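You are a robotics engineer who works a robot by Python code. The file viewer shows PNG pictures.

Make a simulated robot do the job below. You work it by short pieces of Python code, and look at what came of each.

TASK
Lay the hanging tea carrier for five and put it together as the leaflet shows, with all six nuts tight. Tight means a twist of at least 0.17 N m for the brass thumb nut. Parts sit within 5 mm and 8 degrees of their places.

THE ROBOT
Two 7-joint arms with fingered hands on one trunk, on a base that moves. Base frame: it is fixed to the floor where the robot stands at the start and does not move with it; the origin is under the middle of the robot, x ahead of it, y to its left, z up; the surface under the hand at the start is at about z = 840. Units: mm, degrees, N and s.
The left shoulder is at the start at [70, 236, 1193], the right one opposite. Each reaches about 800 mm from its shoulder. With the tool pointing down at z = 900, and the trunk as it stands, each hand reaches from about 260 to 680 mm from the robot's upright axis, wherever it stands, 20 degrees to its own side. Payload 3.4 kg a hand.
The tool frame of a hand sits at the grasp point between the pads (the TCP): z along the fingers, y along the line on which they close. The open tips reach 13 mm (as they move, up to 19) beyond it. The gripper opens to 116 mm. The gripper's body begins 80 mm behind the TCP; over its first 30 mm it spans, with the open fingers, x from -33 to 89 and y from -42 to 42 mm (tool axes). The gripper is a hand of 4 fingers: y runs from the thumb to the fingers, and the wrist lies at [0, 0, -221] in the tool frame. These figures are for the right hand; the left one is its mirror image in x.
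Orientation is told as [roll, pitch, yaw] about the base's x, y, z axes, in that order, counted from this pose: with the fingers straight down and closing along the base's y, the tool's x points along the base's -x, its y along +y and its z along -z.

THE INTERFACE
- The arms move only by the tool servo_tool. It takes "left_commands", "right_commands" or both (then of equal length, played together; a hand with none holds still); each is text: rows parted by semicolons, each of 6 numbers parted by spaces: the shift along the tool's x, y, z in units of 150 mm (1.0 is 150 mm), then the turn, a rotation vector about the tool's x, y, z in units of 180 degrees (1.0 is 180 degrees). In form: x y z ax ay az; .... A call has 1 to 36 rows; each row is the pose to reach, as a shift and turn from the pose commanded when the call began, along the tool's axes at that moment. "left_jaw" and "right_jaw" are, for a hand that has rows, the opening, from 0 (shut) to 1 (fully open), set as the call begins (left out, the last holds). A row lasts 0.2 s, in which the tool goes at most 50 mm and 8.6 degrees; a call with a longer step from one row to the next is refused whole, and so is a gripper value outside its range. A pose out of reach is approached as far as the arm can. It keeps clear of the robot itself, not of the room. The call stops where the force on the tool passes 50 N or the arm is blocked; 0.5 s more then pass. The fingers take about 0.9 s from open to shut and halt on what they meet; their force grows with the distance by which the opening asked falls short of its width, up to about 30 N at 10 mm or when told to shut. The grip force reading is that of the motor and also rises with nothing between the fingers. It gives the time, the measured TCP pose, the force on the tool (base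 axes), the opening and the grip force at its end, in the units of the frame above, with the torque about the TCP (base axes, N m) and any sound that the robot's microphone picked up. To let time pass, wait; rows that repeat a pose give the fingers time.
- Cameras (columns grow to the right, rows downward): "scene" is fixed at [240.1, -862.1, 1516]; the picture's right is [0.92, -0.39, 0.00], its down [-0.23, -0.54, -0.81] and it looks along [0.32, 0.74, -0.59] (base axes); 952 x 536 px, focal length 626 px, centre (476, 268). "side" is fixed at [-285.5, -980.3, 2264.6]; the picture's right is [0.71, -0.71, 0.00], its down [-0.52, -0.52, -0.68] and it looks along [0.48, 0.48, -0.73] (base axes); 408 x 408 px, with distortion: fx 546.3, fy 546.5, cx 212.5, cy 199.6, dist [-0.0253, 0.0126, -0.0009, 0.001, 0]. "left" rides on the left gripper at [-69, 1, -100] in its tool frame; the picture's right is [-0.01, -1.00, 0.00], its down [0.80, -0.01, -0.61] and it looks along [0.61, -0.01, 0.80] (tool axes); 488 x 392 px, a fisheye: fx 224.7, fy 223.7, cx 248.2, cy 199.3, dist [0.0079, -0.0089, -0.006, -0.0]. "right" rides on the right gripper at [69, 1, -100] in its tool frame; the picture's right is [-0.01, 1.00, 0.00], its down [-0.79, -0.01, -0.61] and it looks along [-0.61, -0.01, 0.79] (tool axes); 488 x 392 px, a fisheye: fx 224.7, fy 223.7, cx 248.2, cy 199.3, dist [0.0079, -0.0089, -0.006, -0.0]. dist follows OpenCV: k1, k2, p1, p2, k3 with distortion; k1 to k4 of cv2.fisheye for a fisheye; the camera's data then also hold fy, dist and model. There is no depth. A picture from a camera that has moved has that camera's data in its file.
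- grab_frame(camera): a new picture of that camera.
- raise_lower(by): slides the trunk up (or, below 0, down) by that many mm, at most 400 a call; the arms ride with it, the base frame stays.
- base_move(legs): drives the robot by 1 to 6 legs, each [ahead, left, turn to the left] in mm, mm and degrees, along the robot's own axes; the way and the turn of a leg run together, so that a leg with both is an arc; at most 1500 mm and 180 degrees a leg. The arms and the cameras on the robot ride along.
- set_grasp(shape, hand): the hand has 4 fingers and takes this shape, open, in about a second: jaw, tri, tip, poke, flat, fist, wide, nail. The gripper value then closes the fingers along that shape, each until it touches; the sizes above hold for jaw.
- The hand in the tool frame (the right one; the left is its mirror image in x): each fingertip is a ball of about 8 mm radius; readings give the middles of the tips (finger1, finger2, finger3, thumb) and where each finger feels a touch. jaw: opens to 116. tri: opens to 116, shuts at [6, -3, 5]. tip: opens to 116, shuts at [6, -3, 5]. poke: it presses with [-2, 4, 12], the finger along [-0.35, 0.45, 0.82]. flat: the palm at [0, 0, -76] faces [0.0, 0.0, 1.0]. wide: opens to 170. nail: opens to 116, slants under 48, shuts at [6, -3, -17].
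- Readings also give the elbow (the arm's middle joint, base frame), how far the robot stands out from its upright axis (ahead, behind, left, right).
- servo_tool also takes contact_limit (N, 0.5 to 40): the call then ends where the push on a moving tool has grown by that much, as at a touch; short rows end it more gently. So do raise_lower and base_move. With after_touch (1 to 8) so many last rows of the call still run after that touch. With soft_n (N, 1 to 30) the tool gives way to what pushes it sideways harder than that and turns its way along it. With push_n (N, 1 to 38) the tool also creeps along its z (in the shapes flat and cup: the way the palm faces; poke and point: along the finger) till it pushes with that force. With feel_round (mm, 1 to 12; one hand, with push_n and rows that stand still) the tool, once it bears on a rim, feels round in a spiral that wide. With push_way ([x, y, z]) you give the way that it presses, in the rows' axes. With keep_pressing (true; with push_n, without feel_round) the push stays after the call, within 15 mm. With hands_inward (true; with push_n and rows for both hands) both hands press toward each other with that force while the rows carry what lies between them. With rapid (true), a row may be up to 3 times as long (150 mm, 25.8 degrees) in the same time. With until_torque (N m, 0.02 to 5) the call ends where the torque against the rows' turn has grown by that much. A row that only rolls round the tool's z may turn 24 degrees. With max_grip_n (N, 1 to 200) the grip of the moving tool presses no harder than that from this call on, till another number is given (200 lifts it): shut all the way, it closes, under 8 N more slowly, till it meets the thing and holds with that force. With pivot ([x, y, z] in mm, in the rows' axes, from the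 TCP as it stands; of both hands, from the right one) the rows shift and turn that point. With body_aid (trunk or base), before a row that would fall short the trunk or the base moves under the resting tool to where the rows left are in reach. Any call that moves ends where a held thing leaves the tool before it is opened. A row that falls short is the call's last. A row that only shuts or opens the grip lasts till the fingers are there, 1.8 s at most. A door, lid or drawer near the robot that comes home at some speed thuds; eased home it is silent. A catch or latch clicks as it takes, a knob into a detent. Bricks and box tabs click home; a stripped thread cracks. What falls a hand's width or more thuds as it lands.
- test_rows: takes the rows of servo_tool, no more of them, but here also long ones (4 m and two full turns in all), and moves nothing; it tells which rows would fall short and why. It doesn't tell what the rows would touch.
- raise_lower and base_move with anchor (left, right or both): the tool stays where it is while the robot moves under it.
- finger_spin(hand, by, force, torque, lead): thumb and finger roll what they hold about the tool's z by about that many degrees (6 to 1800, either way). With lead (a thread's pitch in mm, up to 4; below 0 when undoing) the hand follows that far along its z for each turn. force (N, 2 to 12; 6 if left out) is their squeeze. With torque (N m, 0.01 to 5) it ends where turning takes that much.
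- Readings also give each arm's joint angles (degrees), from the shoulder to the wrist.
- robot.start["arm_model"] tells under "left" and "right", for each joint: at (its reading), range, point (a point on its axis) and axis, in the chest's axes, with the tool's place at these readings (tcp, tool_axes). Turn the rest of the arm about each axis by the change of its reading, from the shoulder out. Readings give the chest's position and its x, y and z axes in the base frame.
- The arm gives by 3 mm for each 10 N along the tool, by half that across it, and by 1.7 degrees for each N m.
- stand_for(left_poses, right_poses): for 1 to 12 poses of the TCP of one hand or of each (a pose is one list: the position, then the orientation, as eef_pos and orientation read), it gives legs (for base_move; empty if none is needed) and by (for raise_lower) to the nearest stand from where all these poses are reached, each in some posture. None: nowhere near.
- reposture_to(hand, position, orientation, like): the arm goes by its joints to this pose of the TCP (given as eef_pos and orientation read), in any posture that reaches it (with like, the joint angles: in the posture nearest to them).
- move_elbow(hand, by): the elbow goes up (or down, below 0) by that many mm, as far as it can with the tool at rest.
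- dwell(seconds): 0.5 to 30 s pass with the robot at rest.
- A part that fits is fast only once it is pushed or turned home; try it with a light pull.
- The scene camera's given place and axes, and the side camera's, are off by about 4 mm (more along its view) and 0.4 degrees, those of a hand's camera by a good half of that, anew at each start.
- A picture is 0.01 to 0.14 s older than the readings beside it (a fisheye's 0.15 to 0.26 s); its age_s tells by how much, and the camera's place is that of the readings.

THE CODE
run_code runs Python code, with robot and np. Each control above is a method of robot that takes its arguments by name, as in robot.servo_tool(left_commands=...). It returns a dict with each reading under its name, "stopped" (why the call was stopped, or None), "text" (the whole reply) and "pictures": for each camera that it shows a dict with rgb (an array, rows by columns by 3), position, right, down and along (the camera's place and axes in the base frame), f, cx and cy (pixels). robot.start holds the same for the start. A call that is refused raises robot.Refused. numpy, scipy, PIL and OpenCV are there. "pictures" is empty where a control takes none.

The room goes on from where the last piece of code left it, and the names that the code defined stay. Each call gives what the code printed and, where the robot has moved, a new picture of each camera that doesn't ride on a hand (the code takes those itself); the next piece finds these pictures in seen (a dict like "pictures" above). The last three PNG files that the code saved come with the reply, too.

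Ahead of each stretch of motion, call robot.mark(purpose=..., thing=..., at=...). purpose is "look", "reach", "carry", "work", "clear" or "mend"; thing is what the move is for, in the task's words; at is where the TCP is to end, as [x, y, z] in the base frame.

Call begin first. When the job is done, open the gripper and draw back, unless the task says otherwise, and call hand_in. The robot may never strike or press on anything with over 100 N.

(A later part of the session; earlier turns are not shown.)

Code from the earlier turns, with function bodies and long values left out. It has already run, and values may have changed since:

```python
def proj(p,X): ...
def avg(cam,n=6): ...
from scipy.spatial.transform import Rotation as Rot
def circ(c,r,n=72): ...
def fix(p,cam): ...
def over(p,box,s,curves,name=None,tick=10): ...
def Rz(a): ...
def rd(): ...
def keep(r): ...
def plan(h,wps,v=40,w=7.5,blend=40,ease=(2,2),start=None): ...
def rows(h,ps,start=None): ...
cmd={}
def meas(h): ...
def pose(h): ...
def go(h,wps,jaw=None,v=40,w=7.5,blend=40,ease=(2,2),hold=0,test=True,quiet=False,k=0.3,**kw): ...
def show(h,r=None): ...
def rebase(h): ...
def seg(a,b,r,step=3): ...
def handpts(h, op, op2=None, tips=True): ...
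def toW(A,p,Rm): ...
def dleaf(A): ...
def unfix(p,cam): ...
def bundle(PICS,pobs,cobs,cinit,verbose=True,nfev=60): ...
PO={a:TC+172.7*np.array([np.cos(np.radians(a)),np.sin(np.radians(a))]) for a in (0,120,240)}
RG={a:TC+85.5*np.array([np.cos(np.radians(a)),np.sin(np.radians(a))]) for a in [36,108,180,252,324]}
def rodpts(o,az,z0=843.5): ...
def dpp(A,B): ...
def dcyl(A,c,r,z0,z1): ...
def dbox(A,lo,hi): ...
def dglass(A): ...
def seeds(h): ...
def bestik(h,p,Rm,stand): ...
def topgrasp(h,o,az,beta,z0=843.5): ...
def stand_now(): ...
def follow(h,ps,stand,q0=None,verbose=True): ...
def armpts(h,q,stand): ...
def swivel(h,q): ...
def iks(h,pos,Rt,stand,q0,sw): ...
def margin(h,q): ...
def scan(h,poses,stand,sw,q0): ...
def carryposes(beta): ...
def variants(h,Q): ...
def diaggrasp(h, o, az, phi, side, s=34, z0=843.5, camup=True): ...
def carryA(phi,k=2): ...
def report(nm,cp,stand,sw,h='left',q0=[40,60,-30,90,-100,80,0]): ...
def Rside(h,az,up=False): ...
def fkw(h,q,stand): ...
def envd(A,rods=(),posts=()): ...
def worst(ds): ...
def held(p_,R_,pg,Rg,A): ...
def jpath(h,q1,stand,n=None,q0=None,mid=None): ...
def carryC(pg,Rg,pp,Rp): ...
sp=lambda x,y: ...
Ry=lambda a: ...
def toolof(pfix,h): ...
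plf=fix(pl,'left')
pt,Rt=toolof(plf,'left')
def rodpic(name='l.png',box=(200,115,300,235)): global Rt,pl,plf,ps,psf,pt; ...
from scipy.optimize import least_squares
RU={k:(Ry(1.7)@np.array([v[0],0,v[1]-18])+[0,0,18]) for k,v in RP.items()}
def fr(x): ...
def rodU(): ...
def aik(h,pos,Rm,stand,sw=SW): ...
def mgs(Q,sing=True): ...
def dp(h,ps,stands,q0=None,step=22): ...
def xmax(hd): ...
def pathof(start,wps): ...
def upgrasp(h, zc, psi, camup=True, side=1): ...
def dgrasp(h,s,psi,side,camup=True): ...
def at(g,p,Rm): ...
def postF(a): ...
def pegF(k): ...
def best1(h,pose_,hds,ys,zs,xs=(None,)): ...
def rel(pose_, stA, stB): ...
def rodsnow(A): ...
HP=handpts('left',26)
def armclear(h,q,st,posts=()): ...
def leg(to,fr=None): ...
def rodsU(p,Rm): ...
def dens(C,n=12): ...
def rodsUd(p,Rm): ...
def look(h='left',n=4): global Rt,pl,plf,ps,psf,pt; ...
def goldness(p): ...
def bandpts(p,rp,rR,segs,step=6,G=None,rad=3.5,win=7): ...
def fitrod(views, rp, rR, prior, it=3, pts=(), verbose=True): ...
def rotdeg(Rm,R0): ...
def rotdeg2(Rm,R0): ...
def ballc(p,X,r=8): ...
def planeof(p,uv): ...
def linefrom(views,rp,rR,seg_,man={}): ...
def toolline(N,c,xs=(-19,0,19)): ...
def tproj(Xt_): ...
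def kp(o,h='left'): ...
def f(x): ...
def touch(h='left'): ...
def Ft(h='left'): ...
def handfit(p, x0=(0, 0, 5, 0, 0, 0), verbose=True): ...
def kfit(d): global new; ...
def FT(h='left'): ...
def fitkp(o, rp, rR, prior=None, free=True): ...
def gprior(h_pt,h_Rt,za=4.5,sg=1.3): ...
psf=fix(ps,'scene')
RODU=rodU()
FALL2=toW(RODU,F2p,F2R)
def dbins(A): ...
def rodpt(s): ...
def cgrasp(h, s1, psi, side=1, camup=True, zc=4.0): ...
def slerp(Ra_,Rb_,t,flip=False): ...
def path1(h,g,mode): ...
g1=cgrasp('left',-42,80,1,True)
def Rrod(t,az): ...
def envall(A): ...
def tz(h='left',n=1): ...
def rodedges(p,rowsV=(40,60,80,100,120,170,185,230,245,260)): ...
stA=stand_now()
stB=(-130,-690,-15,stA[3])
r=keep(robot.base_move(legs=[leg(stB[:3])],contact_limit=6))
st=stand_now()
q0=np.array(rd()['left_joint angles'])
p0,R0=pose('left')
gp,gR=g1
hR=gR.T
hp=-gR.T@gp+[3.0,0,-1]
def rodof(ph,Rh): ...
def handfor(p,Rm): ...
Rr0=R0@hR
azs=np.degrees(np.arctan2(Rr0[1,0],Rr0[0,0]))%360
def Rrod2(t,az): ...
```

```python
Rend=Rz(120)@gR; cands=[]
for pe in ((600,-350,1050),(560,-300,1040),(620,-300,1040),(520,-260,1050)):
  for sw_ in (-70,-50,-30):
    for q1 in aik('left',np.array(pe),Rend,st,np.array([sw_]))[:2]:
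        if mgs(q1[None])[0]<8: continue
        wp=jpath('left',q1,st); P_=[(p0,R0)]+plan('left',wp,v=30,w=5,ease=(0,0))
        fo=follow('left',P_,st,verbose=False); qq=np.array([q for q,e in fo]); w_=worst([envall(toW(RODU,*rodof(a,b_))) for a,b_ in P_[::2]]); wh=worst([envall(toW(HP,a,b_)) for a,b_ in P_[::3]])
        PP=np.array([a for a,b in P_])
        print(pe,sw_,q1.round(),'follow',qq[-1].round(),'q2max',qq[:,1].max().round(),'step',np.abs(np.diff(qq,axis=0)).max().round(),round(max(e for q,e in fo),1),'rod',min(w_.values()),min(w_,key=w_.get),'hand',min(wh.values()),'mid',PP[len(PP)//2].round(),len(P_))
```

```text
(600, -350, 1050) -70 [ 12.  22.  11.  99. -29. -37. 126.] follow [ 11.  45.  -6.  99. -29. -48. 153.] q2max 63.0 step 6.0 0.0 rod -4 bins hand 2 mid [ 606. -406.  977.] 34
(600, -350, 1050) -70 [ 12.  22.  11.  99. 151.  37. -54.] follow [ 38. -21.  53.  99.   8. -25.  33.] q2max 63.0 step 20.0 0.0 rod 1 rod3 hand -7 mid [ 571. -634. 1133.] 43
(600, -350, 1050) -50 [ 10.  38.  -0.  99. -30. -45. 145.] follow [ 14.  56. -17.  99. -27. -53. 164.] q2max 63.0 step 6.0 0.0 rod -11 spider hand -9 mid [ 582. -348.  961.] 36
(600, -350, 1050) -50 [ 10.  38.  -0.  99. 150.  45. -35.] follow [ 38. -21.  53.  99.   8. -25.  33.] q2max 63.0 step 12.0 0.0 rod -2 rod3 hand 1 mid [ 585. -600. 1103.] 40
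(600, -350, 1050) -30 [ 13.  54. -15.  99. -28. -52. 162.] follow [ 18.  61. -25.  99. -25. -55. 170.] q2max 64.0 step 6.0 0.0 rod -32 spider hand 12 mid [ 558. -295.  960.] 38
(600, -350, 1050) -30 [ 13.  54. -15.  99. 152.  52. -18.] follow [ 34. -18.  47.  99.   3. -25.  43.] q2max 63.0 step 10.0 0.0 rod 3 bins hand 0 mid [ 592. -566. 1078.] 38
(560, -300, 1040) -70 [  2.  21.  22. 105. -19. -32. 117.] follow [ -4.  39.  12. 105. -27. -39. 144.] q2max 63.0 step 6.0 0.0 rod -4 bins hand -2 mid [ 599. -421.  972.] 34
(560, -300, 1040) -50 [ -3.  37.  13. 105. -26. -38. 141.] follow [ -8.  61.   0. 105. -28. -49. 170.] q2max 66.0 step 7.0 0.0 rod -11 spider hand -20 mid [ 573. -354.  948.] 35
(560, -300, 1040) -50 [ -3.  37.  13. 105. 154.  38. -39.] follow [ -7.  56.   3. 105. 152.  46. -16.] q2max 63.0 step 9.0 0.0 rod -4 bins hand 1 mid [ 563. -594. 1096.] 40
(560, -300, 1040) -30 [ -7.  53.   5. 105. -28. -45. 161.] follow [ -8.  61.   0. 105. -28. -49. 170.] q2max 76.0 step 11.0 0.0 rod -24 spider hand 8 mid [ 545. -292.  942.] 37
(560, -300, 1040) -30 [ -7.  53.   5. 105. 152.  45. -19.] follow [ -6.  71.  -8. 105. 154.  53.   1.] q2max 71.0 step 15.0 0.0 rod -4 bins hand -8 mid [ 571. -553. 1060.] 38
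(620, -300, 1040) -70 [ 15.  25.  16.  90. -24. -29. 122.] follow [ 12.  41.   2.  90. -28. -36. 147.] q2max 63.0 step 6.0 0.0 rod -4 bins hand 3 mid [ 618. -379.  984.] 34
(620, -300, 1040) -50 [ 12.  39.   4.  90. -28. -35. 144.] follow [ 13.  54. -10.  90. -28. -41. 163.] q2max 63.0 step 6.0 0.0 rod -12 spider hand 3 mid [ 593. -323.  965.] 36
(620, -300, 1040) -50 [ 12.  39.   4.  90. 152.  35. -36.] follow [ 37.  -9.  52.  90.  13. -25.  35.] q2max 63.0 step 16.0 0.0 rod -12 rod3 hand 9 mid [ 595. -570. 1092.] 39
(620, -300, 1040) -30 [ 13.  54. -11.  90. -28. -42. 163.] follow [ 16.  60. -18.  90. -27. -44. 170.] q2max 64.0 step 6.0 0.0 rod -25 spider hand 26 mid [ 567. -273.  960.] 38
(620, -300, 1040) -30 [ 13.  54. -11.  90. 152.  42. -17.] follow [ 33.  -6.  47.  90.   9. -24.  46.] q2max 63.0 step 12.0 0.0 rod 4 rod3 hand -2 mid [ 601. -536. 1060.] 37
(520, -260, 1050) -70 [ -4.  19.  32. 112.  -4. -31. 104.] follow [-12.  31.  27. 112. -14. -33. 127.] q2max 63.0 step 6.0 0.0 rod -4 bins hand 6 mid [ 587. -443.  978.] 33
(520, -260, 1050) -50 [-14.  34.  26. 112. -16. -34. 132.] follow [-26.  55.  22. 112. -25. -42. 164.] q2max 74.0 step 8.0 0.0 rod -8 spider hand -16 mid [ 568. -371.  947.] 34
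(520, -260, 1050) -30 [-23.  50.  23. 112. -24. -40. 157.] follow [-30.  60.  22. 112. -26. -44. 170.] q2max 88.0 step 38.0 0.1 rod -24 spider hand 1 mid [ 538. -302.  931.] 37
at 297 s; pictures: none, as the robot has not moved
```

```python
q1=aik('left',np.array([600,-330,1050.]),Rend,st,np.array([-70.]))[0]; print(q1.round())
wp0=jpath('left',q1,st); n=len(wp0)
for bump in (50,70,90):
    wp=[(a+np.array([0,0.3,1])*bump*np.sin(np.pi*((i+1)/n)**0.7),b,0) for i,(a,b,_) in enumerate(wp0)]
    P_=[(p0,R0)]+plan('left',wp,v=22,w=4,ease=(3,3))
    fo=follow('left',P_,st,verbose=False); qq=np.array([q for q,e in fo])
    print(bump,len(P_),qq[-1].round(),np.abs(np.diff(qq,axis=0)).max().round(),worst([envall(toW(RODU,*rodof(a,b_))) for a,b_ in P_]),worst([envall(toW(HP,a,b_)) for a,b_ in P_[::2]]))
    print([a.round().tolist() for a,b in P_[::6]],[(b.T@[0,0,-1]).round(2).tolist() for a,b in P_[::8]])
    print(worst([armclear('left',q,st) for q in qq]))
```

```text
[ 11.  23.  14.  98. -26. -35. 123.]
50 45 [  9.  46.  -3.  98. -28. -45. 152.] 5.0 {'leaf': 129, 'glass': 107, 'bins': -4, 'table': 88, 'spider': 50, 'rod2': 97, 'rod3': 3} {'leaf': 160, 'glass': 143, 'bins': 70, 'table': 118, 'spider': 46, 'rod2': 130, 'rod3': 48}
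[[446.0, -338.0, 979.0], [489.0, -347.0, 996.0], [542.0, -366.0, 1006.0], [584.0, -382.0, 1017.0], [614.0, -389.0, 1030.0], [629.0, -384.0, 1042.0], [628.0, -366.0, 1050.0], [605.0, -335.0, 1051.0]] [[0.02, 0.17, 0.98], [-0.15, -0.1, 0.98], [-0.06, -0.48, 0.88], [0.29, -0.68, 0.68], [0.68, -0.6, 0.42], [0.95, -0.28, 0.12]]
{'glass': 223, 'leaf': 314, 'table': 147, 'bins': 131}
70 45 [  9.  46.  -3.  98. -28. -45. 152.] 5.0 {'leaf': 129, 'glass': 107, 'bins': -2, 'table': 88, 'spider': 63, 'rod2': 106, 'rod3': 4} {'leaf': 162, 'glass': 143, 'bins': 87, 'table': 118, 'spider': 60, 'rod2': 142, 'rod3': 48}
[[446.0, -338.0, 979.0], [489.0, -344.0, 1008.0], [542.0, -360.0, 1025.0], [584.0, -376.0, 1037.0], [614.0, -383.0, 1048.0], [629.0, -380.0, 1056.0], [628.0, -363.0, 1059.0], [605.0, -334.0, 1052.0]] [[0.02, 0.17, 0.98], [-0.15, -0.1, 0.98], [-0.06, -0.48, 0.88], [0.29, -0.68, 0.68], [0.68, -0.6, 0.42], [0.95, -0.28, 0.12]]
{'glass': 223, 'leaf': 314, 'table': 148, 'bins': 131}
90 45 [  9.  46.  -3.  98. -28. -45. 152.] 5.0 {'leaf': 129, 'glass': 107, 'bins': 16, 'table': 88, 'spider': 63, 'rod2': 106, 'rod3': 5} {'leaf': 164, 'glass': 143, 'bins': 103, 'table': 118, 'spider': 61, 'rod2': 142, 'rod3': 47}
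[[446.0, -338.0, 979.0], [489.0, -340.0, 1020.0], [542.0, -355.0, 1043.0], [584.0, -370.0, 1057.0], [614.0, -378.0, 1066.0], [629.0, -376.0, 1070.0], [628.0, -361.0, 1067.0], [605.0, -334.0, 1053.0]] [[0.02, 0.17, 0.98], [-0.15, -0.1, 0.98], [-0.06, -0.48, 0.88], [0.29, -0.68, 0.68], [0.68, -0.6, 0.42], [0.95, -0.28, 0.12]]
{'glass': 223, 'leaf': 314, 'table': 148, 'bins': 131}
at 297 s; pictures: none, as the robot has not moved
```

```python
wp=[(a+np.array([-0.25,0.3,1])*90*np.sin(np.pi*((i+1)/n)**0.7)+np.array([-45,15,15])*min(1,(i+1)/n*1.5),b,0) for i,(a,b,_) in enumerate(wp0)]
P_=[(p0,R0)]+plan('left',wp,v=22,w=4,ease=(3,3))
fo=follow('left',P_,st,verbose=False); qq=np.array([q for q,e in fo]); w1=worst([envall(toW(RODU,*rodof(a,b_))) for a,b_ in P_])
print(len(P_),qq[-1].round(),np.abs(np.diff(qq,axis=0)).max().round(),w1,worst([envall(toW(HP,a,b_)) for a,b_ in P_[::2]]),P_[-1][0])
if min(w1.values())>25:
    robot.mark(purpose='carry',thing='rod',at=P_[-1][0].round().tolist())
    r=go('left',wp[:12],v=22,w=4,ease=(3,3),hold=2,k=0); print(tz())
    look(); over(plf,(170,20,330,320),4,[],'l.png')
```

```text
45 [ -7.  66.  -1. 110. -23. -54. 170.] 11.0 {'leaf': 174, 'glass': 107, 'bins': 34, 'table': 103, 'spider': 72, 'rod2': 129, 'rod3': 54} {'leaf': 204, 'glass': 143, 'bins': 113, 'table': 118, 'spider': 61, 'rod2': 142, 'rod3': 101} [ 555.09331326 -314.6567921  1065.28031461]
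t 303.2  | pos [556.3, -367.0, 1076.8] ori [43.5, -13.9, -63.3] F [-0.1, -0.6, -1.4] T [-0.03, 0.0, 0.02] w 3.7 grip 8.9 q [ 48.  75. -35. 102.  49. -75.  68.]
      left_mean force: [0.26, -0.08, -1.69] / left_touch: [[-18.8, 4.4, 3.3], [17.7, 2.1, 2.7], [19.4, -4.0, 3.3], [-18.1, -2.9, 2.5]]
touch z [3.3, 2.7, 3.3, 2.5] mean 2.95 | tips z 4.22 y [9.6, 7.6, -10.4, -9.0] | w 3.7 N 8.9
at 303 s; pictures: scene, side, l.png
```

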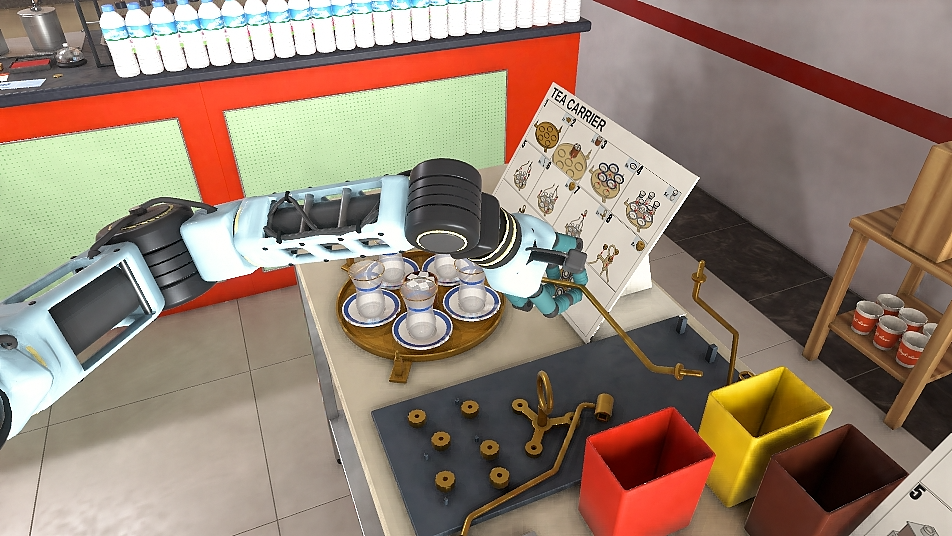

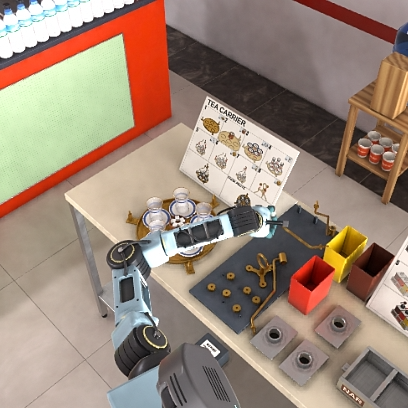

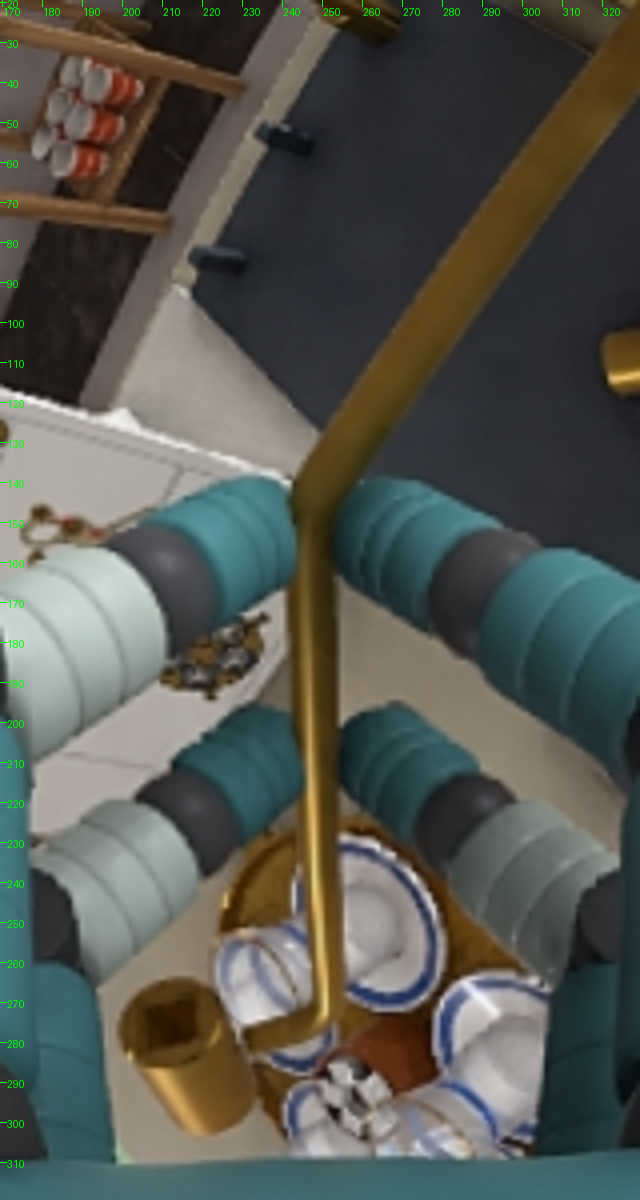

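```python
r=go('left',wp[12:],v=22,w=4,ease=(3,3),hold=2,k=0); print(tz(),r['left_elbow'])
look(); over(plf,(150,20,350,320),4,[],'l.png'); print(pt,pose('left')[0])
over(psf,(480,120,680,380),4,rodsUd(*rodof(pt,Rt)),'s.png')
```

```text
t 308.3  | pos [555.3, -315.5, 1065.1] ori [82.0, -81.0, -61.8] F [-1.0, -0.1, -2.2] T [0.0, 0.0, -0.03] w 3.8 grip 8.9 q [ -8.  69.  -2. 111. -23. -55. 172.]
      left_mean force: [-0.06, 0.26, -0.96] / left_touch: [[-19.6, 4.7, 3.1], [17.9, 2.3, 3.2], [19.2, -4.9, 3.0], [-18.5, -2.9, 3.3]]
touch z [3.1, 3.2, 3.0, 3.3] mean 3.15 | tips z 4.12 y [9.6, 7.6, -10.4, -7.5] | w 3.8 N 8.9 [77.8, -240.3, 1087.8]
[ 555.07204189 -316.43508126 1065.72558253] [ 555.09331326 -314.6567921  1065.28031461]
at 308 s; pictures: scene, side, l.png, s.png
```

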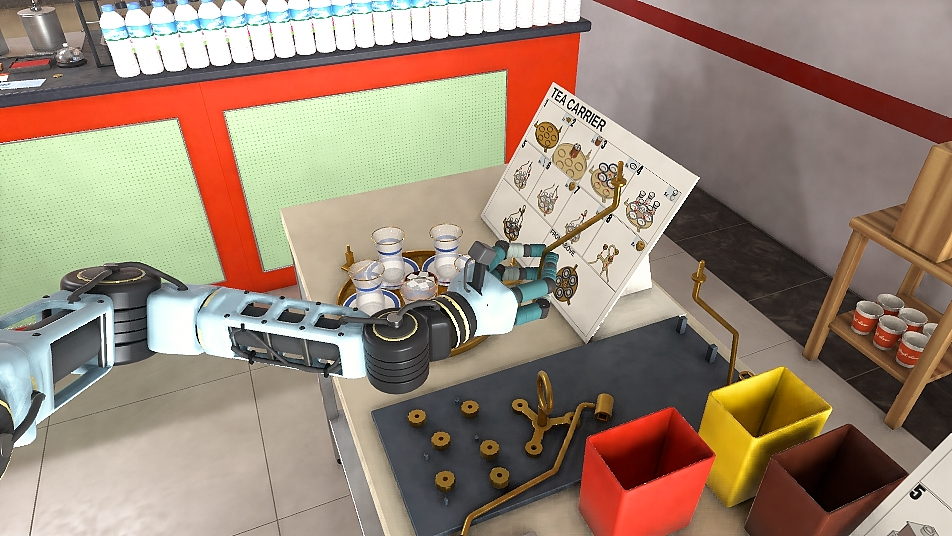

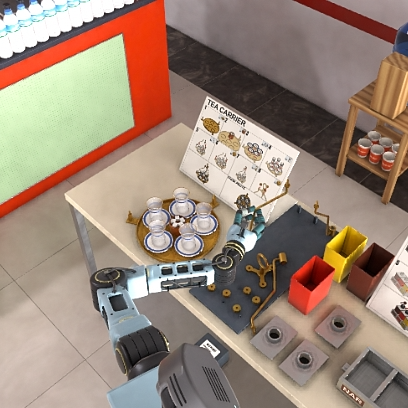

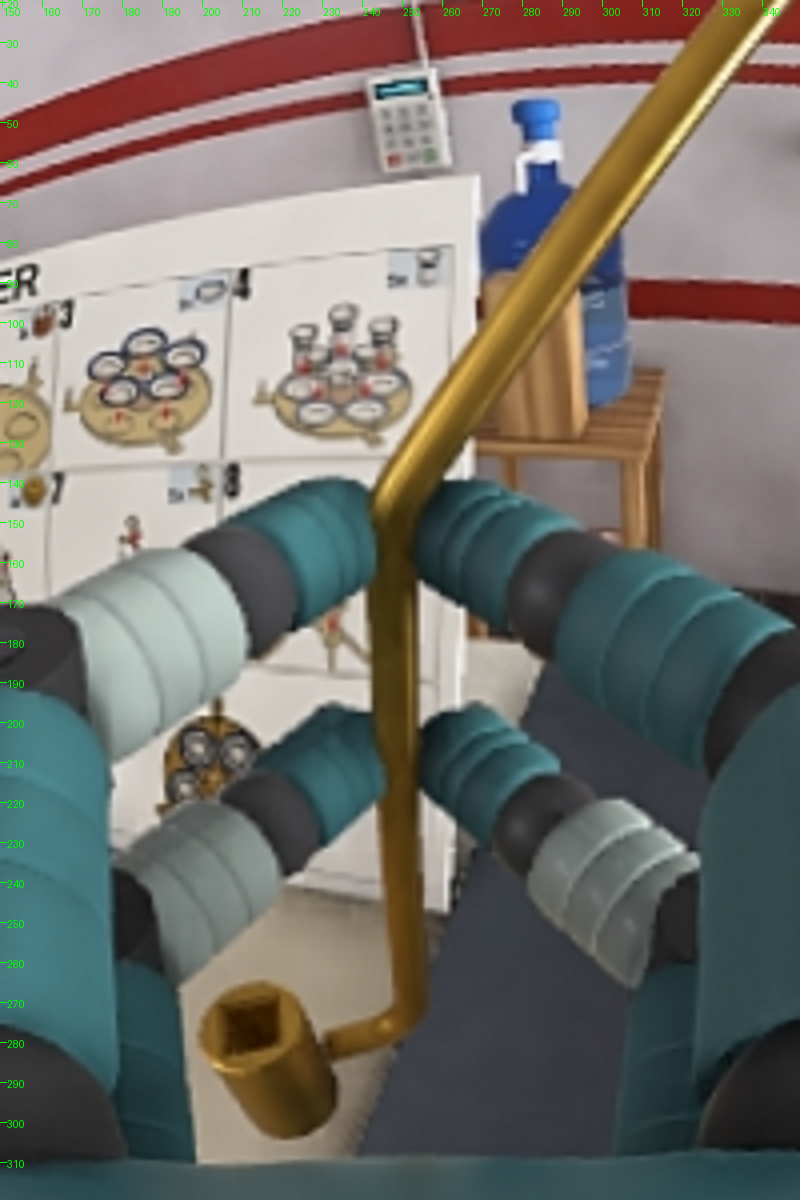

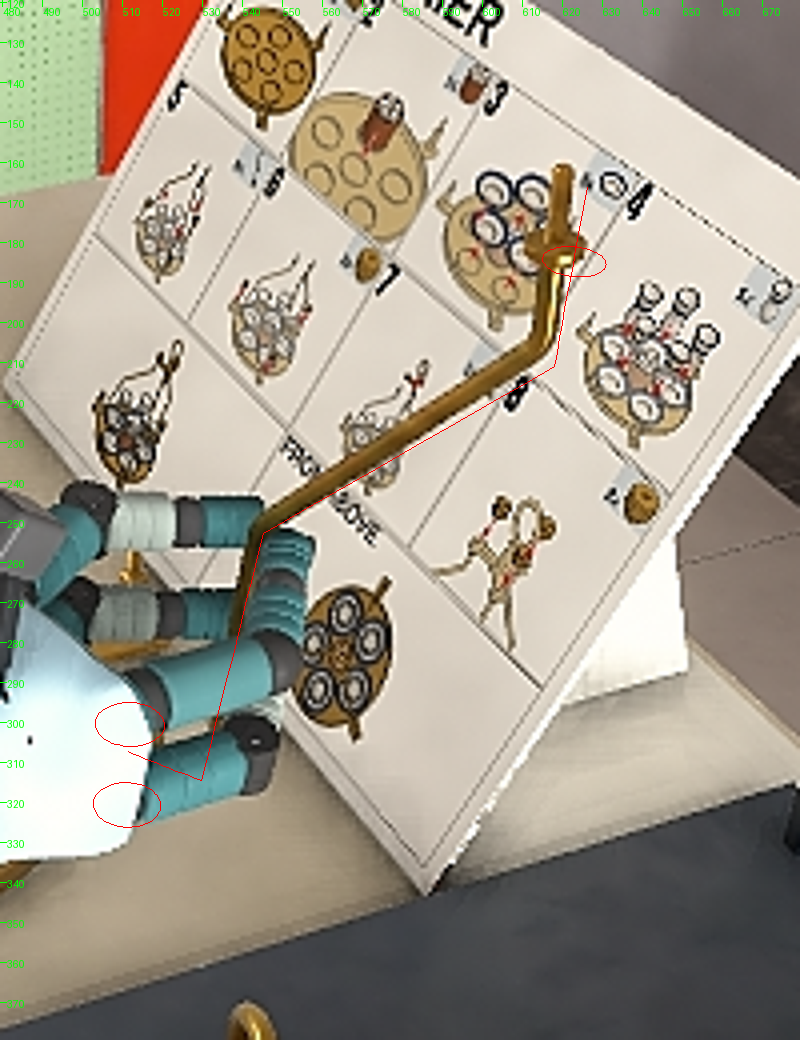

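```python
pl=avg('left',6); plf=fix(pl,'left'); pt,Rt=toolof(plf,'left')
over(plf,(190,245,270,315),13,[],'l.png',tick=5)
over(psf,(535,150,635,260),9,[],'s.png')
over(plf,(230,0,400,160),6,[],'l2.png')
```

```text
at 308 s; pictures: l.png, s.png, l2.png
```

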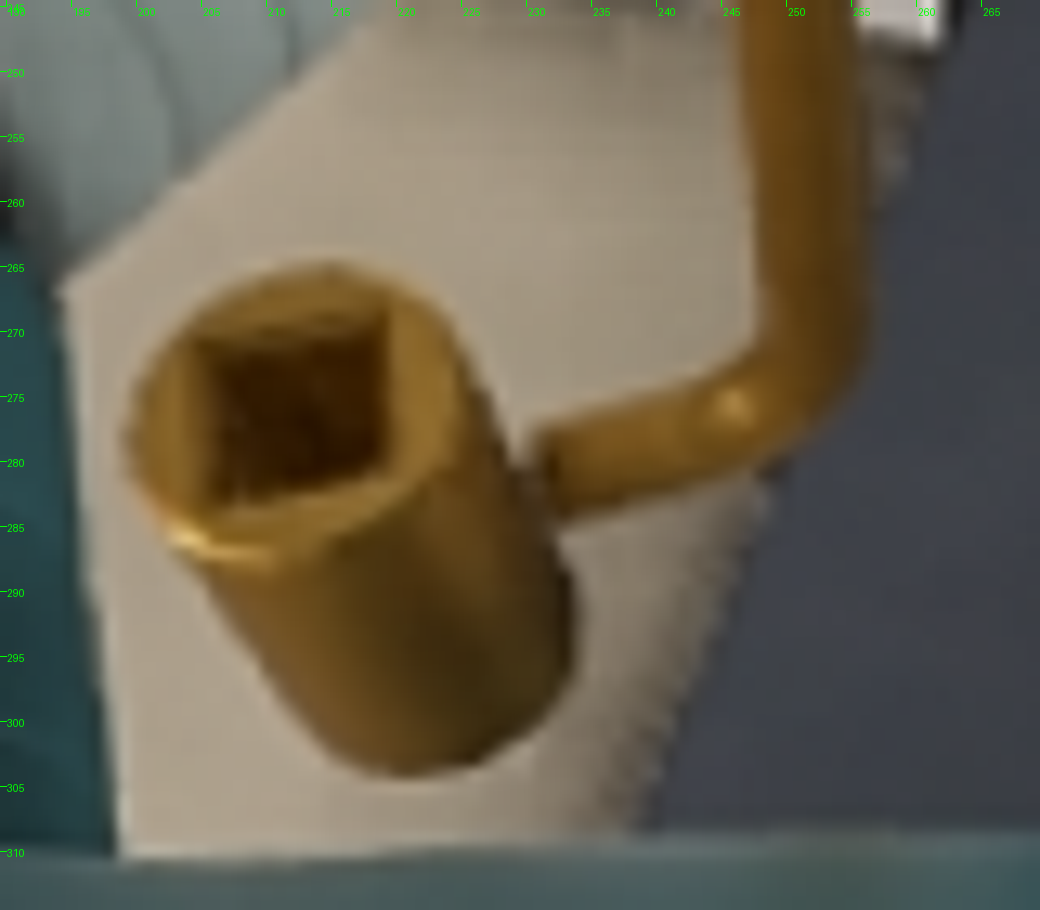

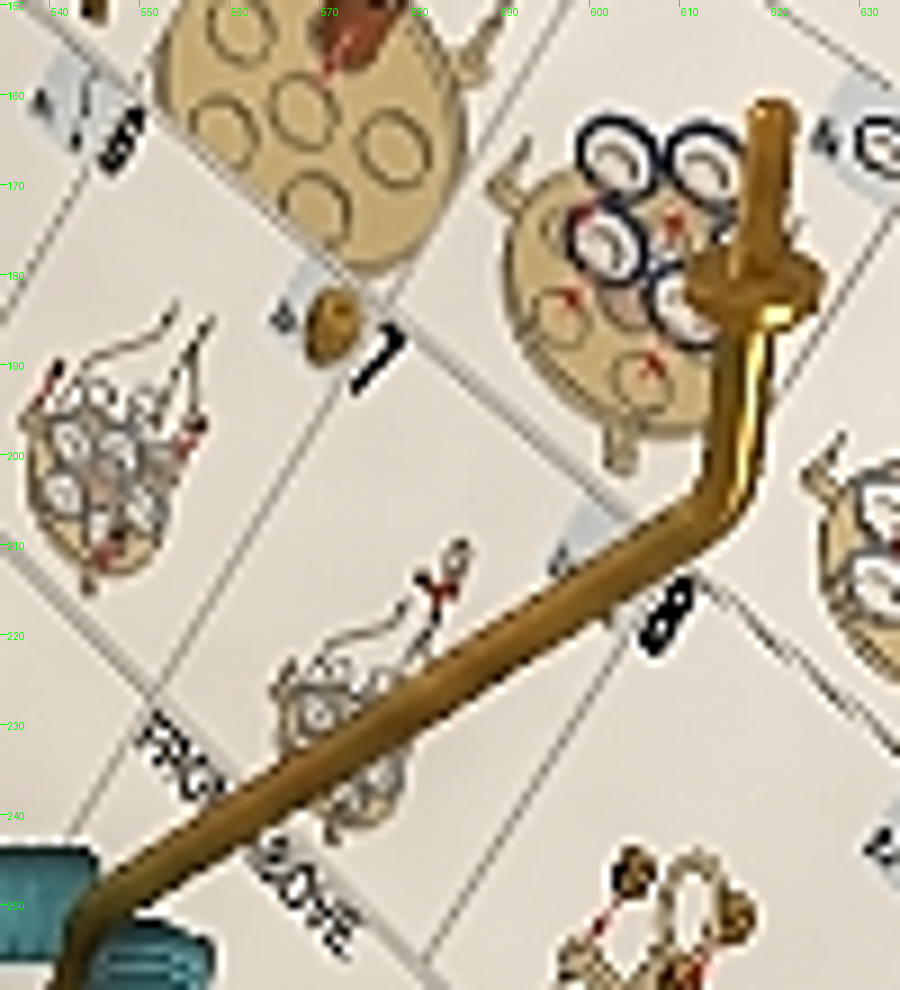

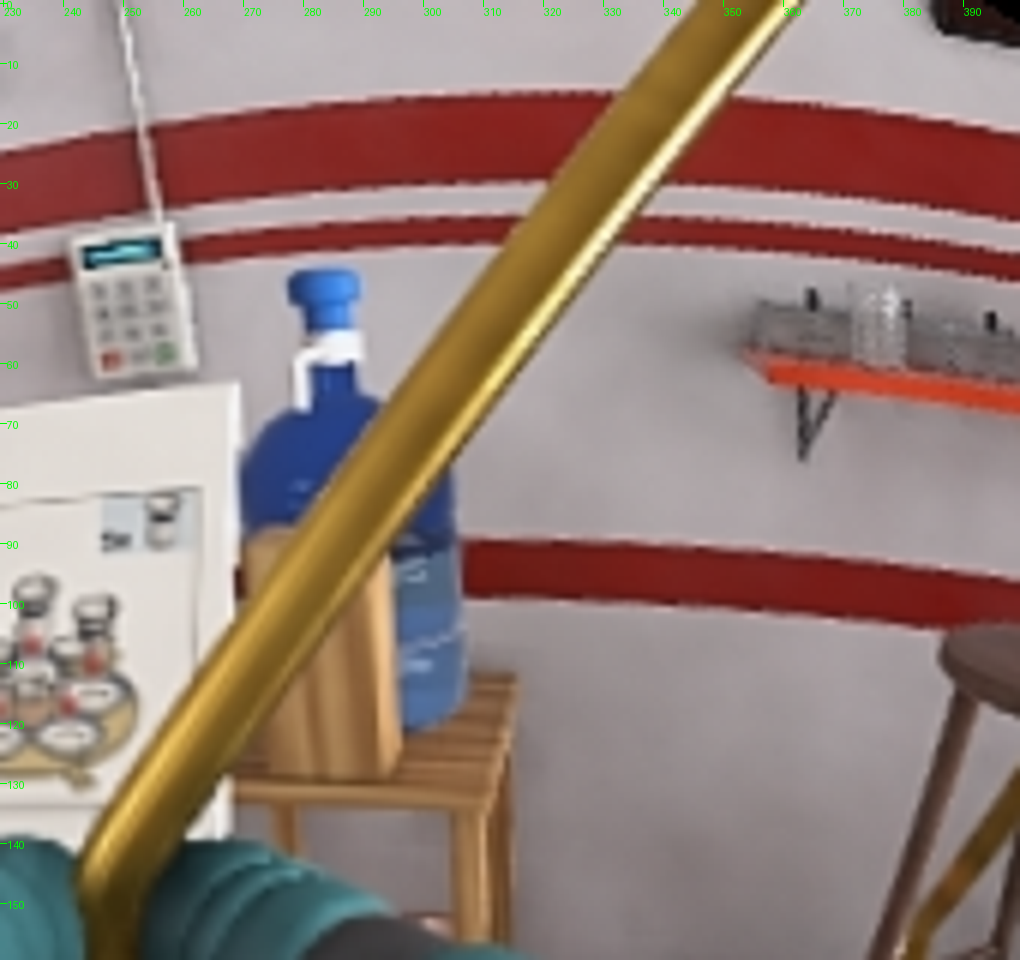

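```python
def geo(g):
    xl,zl,x1,z1,x2,z2,zc,zt,zs,rs,a=g
    return dict(bot=np.zeros(3),arm=np.array([0,0,zl]),low=np.array([xl,0,zl]),b1=np.array([x1,0,z1]),b2=np.array([x2,0,z2]),col=np.array([x2,0,zc]),tip=np.array([x2,0,zt]),sock=np.array([0,0,zs])),rs,a
def dpoly(p,X,uv):
    q=proj(p,X); uv=np.array(uv,float); d=q[1:]-q[:-1]; t=np.clip(((uv-q[:-1])*d).sum(1)/(d*d).sum(1),0,1); c=q[:-1]+d*t[:,None]; k=np.linalg.norm(c-uv,axis=1).argmin()
    return np.cross(d[k]/np.linalg.norm(d[k]),uv-c[k])
def line(A,B,n=25): return np.linspace(A-(B-A)*.1,B+(B-A)*.1,n)
HD=dict(top=[(199.3,278),(214,264.8),(225.3,276),(209,288),(203,269.5)],bot=[(221,304.2),(233.6,294),(215,302),(229,301.5)],sq=[(204,270.7),(219.3,267.3),(219.8,281),(206,283.5)],
        arm=[(233,281),(243,277.8)],up=[(251,250),(252,268),(247.6,175),(249.6,228)],dg=[(262,123),(285,90),(315,49.5),(350,6)])
SD=dict(tip=(620.2,161.8),col=(618.5,181.7),b2=(615.2,206.3),b1=(543.3,250))
rest2=dict(tip=(662.6,229.6),col=(660.3,244.3),b2=(657.1,265.4),b1=(699.5,302.0),low=(694.9,355.6),sock=(712.3,344.6))
g0=np.array([-29.5,24.5,-45,132,-130,221,252.5,274,35,10.8,6.3])
def handres(p,K,rs,a,W,HD):
    e=[dpoly(p,W(circ(K['sock'],rs,64)),uv) for uv in HD.get('top',[])]+[dpoly(p,W(circ(K['bot'],rs,64)),uv) for uv in HD.get('bot',[])]
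    if 'sq' in HD:
        C=proj(p,W(K['sock']+a*np.array([[1,1,0],[1,-1,0],[-1,1,0],[-1,-1,0.]])))
        for uv in HD['sq']: e+=list(C[np.linalg.norm(C-uv,axis=1).argmin()]-uv)
    for k,(A,B) in dict(arm=('arm','low'),up=('low','b1'),dg=('b1','b2'),tp=('b2','tip')).items(): e+=[dpoly(p,W(line(K[A],K[B])),uv) for uv in HD.get(k,[])]
    return np.array(e)
def g_(x):
    K,rs,a=geo(x[:11]); hp_=hp+x[11:14]; hR_=Rot.from_rotvec(x[14:17]).as_matrix()@hR
    W=lambda X:(np.atleast_2d(X)@hR_.T+hp_)@Rt.T+pt
    e=[handres(plf,K,rs,a,W,HD)/0.5]
    A=hR_@K['low']+hp_; B=hR_@K['b1']+hp_; zz=lambda xx:A[2]+(B[2]-A[2])*(xx-A[0])/(B[0]-A[0]); e.append([(zz(-19)-3.1)/.4,(zz(19)-2.6)/.4])
    e+=[(proj(psf,W(K[k])+x[17:20])[0]-uv)/0.35 for k,uv in SD.items()]; e.append(x[17:20]/3)
    Rp_=Rot.from_rotvec(np.radians(x[20:23])).as_matrix(); c=np.array([826.3,-366,844+18])+x[23:26]
    e+=[(proj(psf,(c+Rp_@(K[k]-[0,0,18]))[None])[0]-uv)/0.35 for k,uv in rest2.items()]; e.append((x[20:23]-[0,-1.5,0])/[0.7,1,1.5]); e.append(x[23:26]/1.5)
    e.append([(x[4]+130.7)/1.0])
    return np.concatenate(e)
s=least_squares(g_,np.r_[g0,np.zeros(9),0,-1.5,0,0,0,0],x_scale=np.r_[np.ones(14),.01,.01,.01,np.ones(9)]); x=s.x
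print(x[:11].round(1),x[11:14].round(1),np.degrees(x[14:17]).round(2),x[17:].round(1)); print(s.fun.round(1))
cov=np.linalg.inv(s.jac.T@s.jac); sd=np.sqrt(np.diag(cov)); print(sd[:14].round(1),np.degrees(sd[14:17]).round(2))
```

```text
[ -29.2   17.2  -45.1  125.2 -130.   211.8  241.4  263.2   29.7   10.5
    6. ] [-10.5  -2.3  -2. ] [-0.1   0.88 -2.17] [-0.8  2.  -2.8 -0.8 -0.7 -0.6  1.8  1.5  2.9]
[ 0.1 -0.1  0.2  1.3  0.3  0.1 -1.1 -0.7 -0.3  0.7  0.9 -0.7  1.1  1.4
 -1.  -1.6  0.6  1.6  0.1  0.3  0.7  0.2 -0.5  1.1 -0.  -0.7 -0.7 -0.1
 -0.1  0.7 -0.1 -1.  -1.5 -0.1  0.5  0.5  1.3 -0.3  0.7 -0.9  1.1  0.5
 -0.1  1.7 -1.1 -1.9 -0.1 -0.8 -0.6  1.7  0.5 -0.4 -1.1  0.8 -0.4  1.2
  1.   1.9  0.7]
[0.4 1.  0.5 1.7 0.9 2.6 2.6 2.6 0.9 0.2 0.2 1.5 0.3 0.7] [0.98 0.41 0.31]
at 308 s; pictures: none, as the robot has not moved
```

```python
GEO=x[:11].copy(); K,RS,SQ=geo(GEO); hp=hp+x[11:14]; hR=Rot.from_rotvec(x[14:17]).as_matrix()@hR
RU.update(K); 
def rodU(): return np.vstack([seg((0,0,5),(0,0,25),11.5),seg(RU['arm'],RU['low'],3.5),seg(RU['low'],RU['b1'],3.5),seg(RU['b1'],RU['b2'],3.5),seg(RU['b2'],RU['tip']-[0,0,3],3.5),np.c_[circ(RU['col'],7,12),np.full(13,2.)]])
RODU=rodU()
uU=(RU['b1']-RU['low']); uU/=np.linalg.norm(uU); nO=np.array([uU[2],0,-uU[0]]); uD=RU['b2']-RU['b1']; uD/=np.linalg.norm(uD); nD=np.array([uD[2],0,-uD[0]])
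def rodsU(p,Rm):
    T=lambda X:np.array(X)@Rm.T+p
    return [T([RU['arm'],RU['low'],RU['b1'],RU['b2'],RU['tip']]),T(circ(RU['col'],8)),T(circ(RU['sock'],RS)),T(circ((0,0,0),RS)),T(RU['sock']+SQ*np.array([[1,1,0],[1,-1,0],[-1,-1,0],[-1,1,0],[1,1,0.]]))]
print(hp,rotdeg(rodof(pt,Rt)[1],Rz(120)))
for z0 in (843,851,860):
    ph,Rh=handfor(np.array([*PO[120],z0]),Rz(120)); print(z0,ph.round(1),[round(dglass(toW(handpts('left',op),ph,Rh)),1) for op in (3,12,20)], [round(min(dcyl(toW(handpts('left',12),ph,Rh),RG[a],28,922,935),dcyl(toW(handpts('left',12),ph,Rh),RG[a],24.5,850,922)),1) for a in (108,180)])
print({k:np.round(v,1) for k,v in RG.items()})
hov=handfor(np.array([*PO[120],905.]),Rz(120)); st=stand_now()
for stn in [(-270,-320,-15,1195),(-300,-320,-15,1195),(-250,-400,-15,1195),(-300,-320,-15,1120)]:
    print(stn,[aik('left',*hov,stn,np.array([s_]))[0].round().astype(int).tolist() for s_ in (-20,-45,-70)])
print(swivel('left',rd()['left_joint angles']),meas('left')[0]-np.array(st)[[0,1,3]])
```

```text
[106.96133938  22.00504526  -3.29863923] [0.77 1.74 0.35]
843 [409.3  55.6 943.8] [np.float64(8.1), np.float64(4.4), np.float64(1.4)] [np.float64(4.4), np.float64(24.4)]
851 [409.3  55.6 951.8] [np.float64(8.1), np.float64(4.4), np.float64(1.4)] [np.float64(4.4), np.float64(24.9)]
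860 [409.3  55.6 960.8] [np.float64(8.9), np.float64(5.2), np.float64(2.1)] [np.float64(5.2), np.float64(24.9)]
{36: array([546.4,  -5.9]), 108: array([450.8,  25.1]), 180: array([391.7, -56.2]), 252: array([ 450.8, -137.5]), 324: array([ 546.4, -106.5])}
(-270, -320, -15, 1195) [[-7, 59, -6, 104, -36, -50, 175], [-7, 38, 8, 104, -38, -39, 153], [-1, 18, 19, 104, -31, -28, 125]]
(-300, -320, -15, 1195) [[4, 59, -15, 97, -36, -49, 175], [1, 40, 3, 97, -38, -38, 155], [5, 20, 17, 97, -33, -27, 128]]
(-250, -400, -15, 1195) [[-24, 56, 15, 102, -38, -36, 176], [-14, 37, 23, 102, -30, -26, 147], [-4, 19, 33, 102, -4, -20, 100]]
(-300, -320, -15, 1120) [[5, 65, -8, 104, -22, -52, 164], [4, 44, 7, 104, -22, -44, 141], [9, 24, 18, 104, -19, -38, 114]]
-13.916208449269803 [ 683.1  376.7 -128.2]
at 308 s; pictures: none, as the robot has not moved
```

```python
r=keep(robot.move_elbow(hand='left',by=-110)); show('left'); print(tz(),r['left_elbow'])
if r['stopped'] is None and tz() and 2.2<float(tz().split('mean ')[1].split()[0])<4.5:
    st=stand_now(); sock=rodof(*meas('left'))[0]; d=np.array([384,100])-sock[:2]; x0,y0,hd=rd()['robot x, y, heading']
    robot.mark(purpose='carry',thing='rod',at=hov[0].round().tolist())
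    r=keep(robot.base_move(legs=[leg((x0+d[0],y0+d[1],hd))],contact_limit=6)); show('left'); print(r['robot x, y, heading'],tz())
cmd['left']=meas('left'); cmd['right']=meas('right')
look(); print(rodof(pt,Rt)[0])
def postlines(a):
    p,Rm=postF(a); T=lambda X:np.array(X,float)@Rm.T+[*PO[a],0]; sq=np.array([[1,1,0],[1,-1,0],[-1,-1,0],[-1,1,0],[1,1,0.]])*5.5
    return [T(sq+[0,0,874]),T(sq+[0,0,843]),T(circ((0,0,888.5),3))]
over(plf,(120,100,400,320),4,postlines(120)+[circ((*RG[a],934),27.7) for a in RG],'l.png',tick=20)
over(psf,(300,90,480,300),5,postlines(120)+rodsUd(*rodof(pt,Rt)),'s.png')
```

```text
t 309.6  | pos [554.4, -315.8, 1065.5] ori [81.4, -80.8, -61.1] F [-0.7, 0.2, -1.2] T [0.0, -0.01, 0.0] w 3.8 grip 9.3 q [ -2.  37.  13. 111. -23. -43. 137.]
      left_touch: [[-19.0, 4.0, 2.7], [17.7, 2.2, 3.6], [18.8, -4.8, 2.3], [-18.7, -2.7, 1.6]]
touch z [2.7, 3.6, 2.3, 1.6] mean 2.55 | tips z 4.12 y [9.6, 7.6, -10.4, -7.5] | w 3.8 N 9.3 [64.5, -321.3, 977.3]
t 318.5  | pos [407.4, 65.1, 1065.6] ori [82.0, -80.9, -61.9] F [-0.5, 0.1, -1.0] T [0.02, 0.0, 0.01] w 4.4 grip 8.9 q [ -2.  37.  13. 110. -23. -43. 137.]
      left_touch: [[-19.1, 3.9, 1.7], [17.9, 2.3, 1.8], [19.1, -5.6, 3.1], [-18.1, -2.9, 1.4]]
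[-277.7, -310.2, -15.2] touch z [1.7, 1.8, 3.1, 1.4] mean 2.00 | tips z 4.10 y [9.6, 7.6, -10.4, -8.8] | w 4.4 N 8.9
[390.11027021  99.71852259 964.41925189]
at 319 s; pictures: scene, side, l.png, s.png
```

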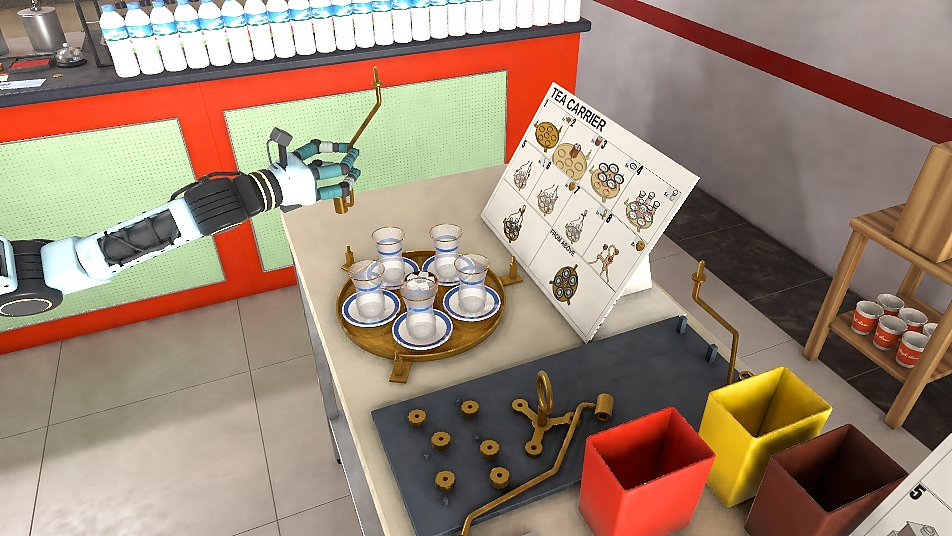

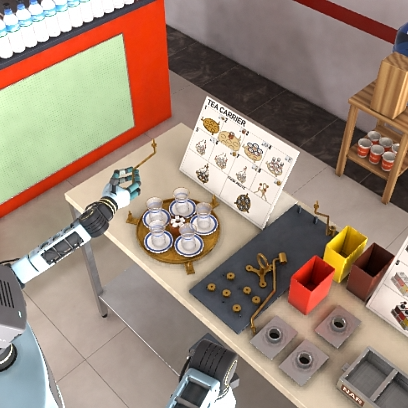

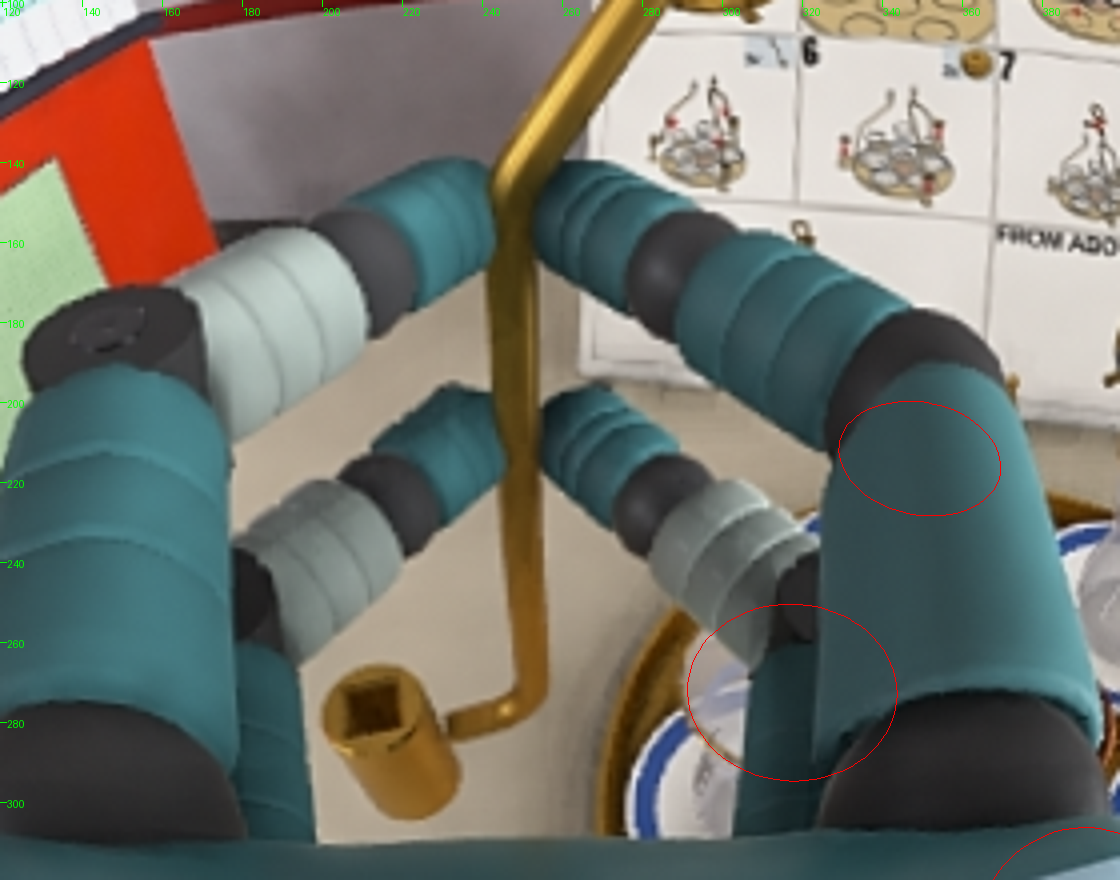

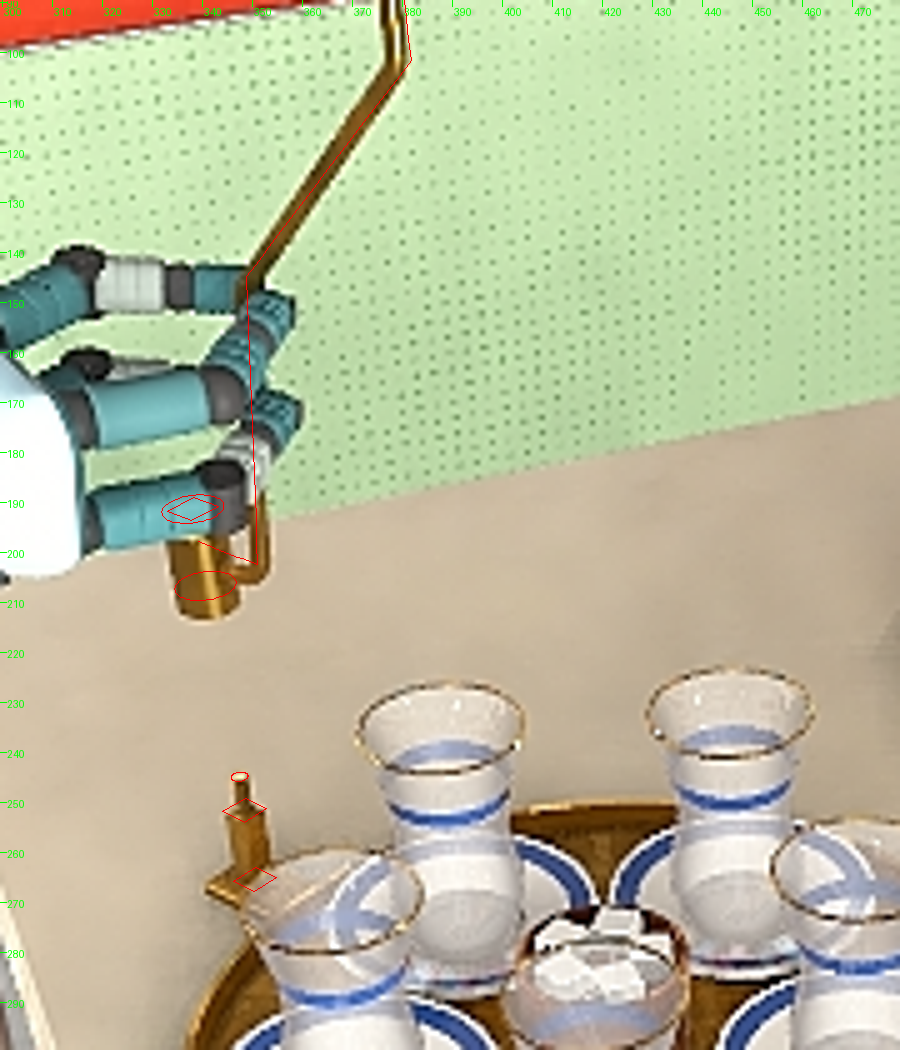

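```python
pl=avg('left',6); plf=fix(pl,'left'); pt,Rt=toolof(plf,'left')
cur=rodsUd(*rodof(pt,Rt))
over(plf,(190,245,270,315),13,cur,'l.png',tick=5)
over(plf,(225,0,385,240),4,cur,'l2.png')
over(psf,(325,60,395,275),5,cur,'s.png')
```

```text
at 319 s; pictures: l.png, l2.png, s.png
```

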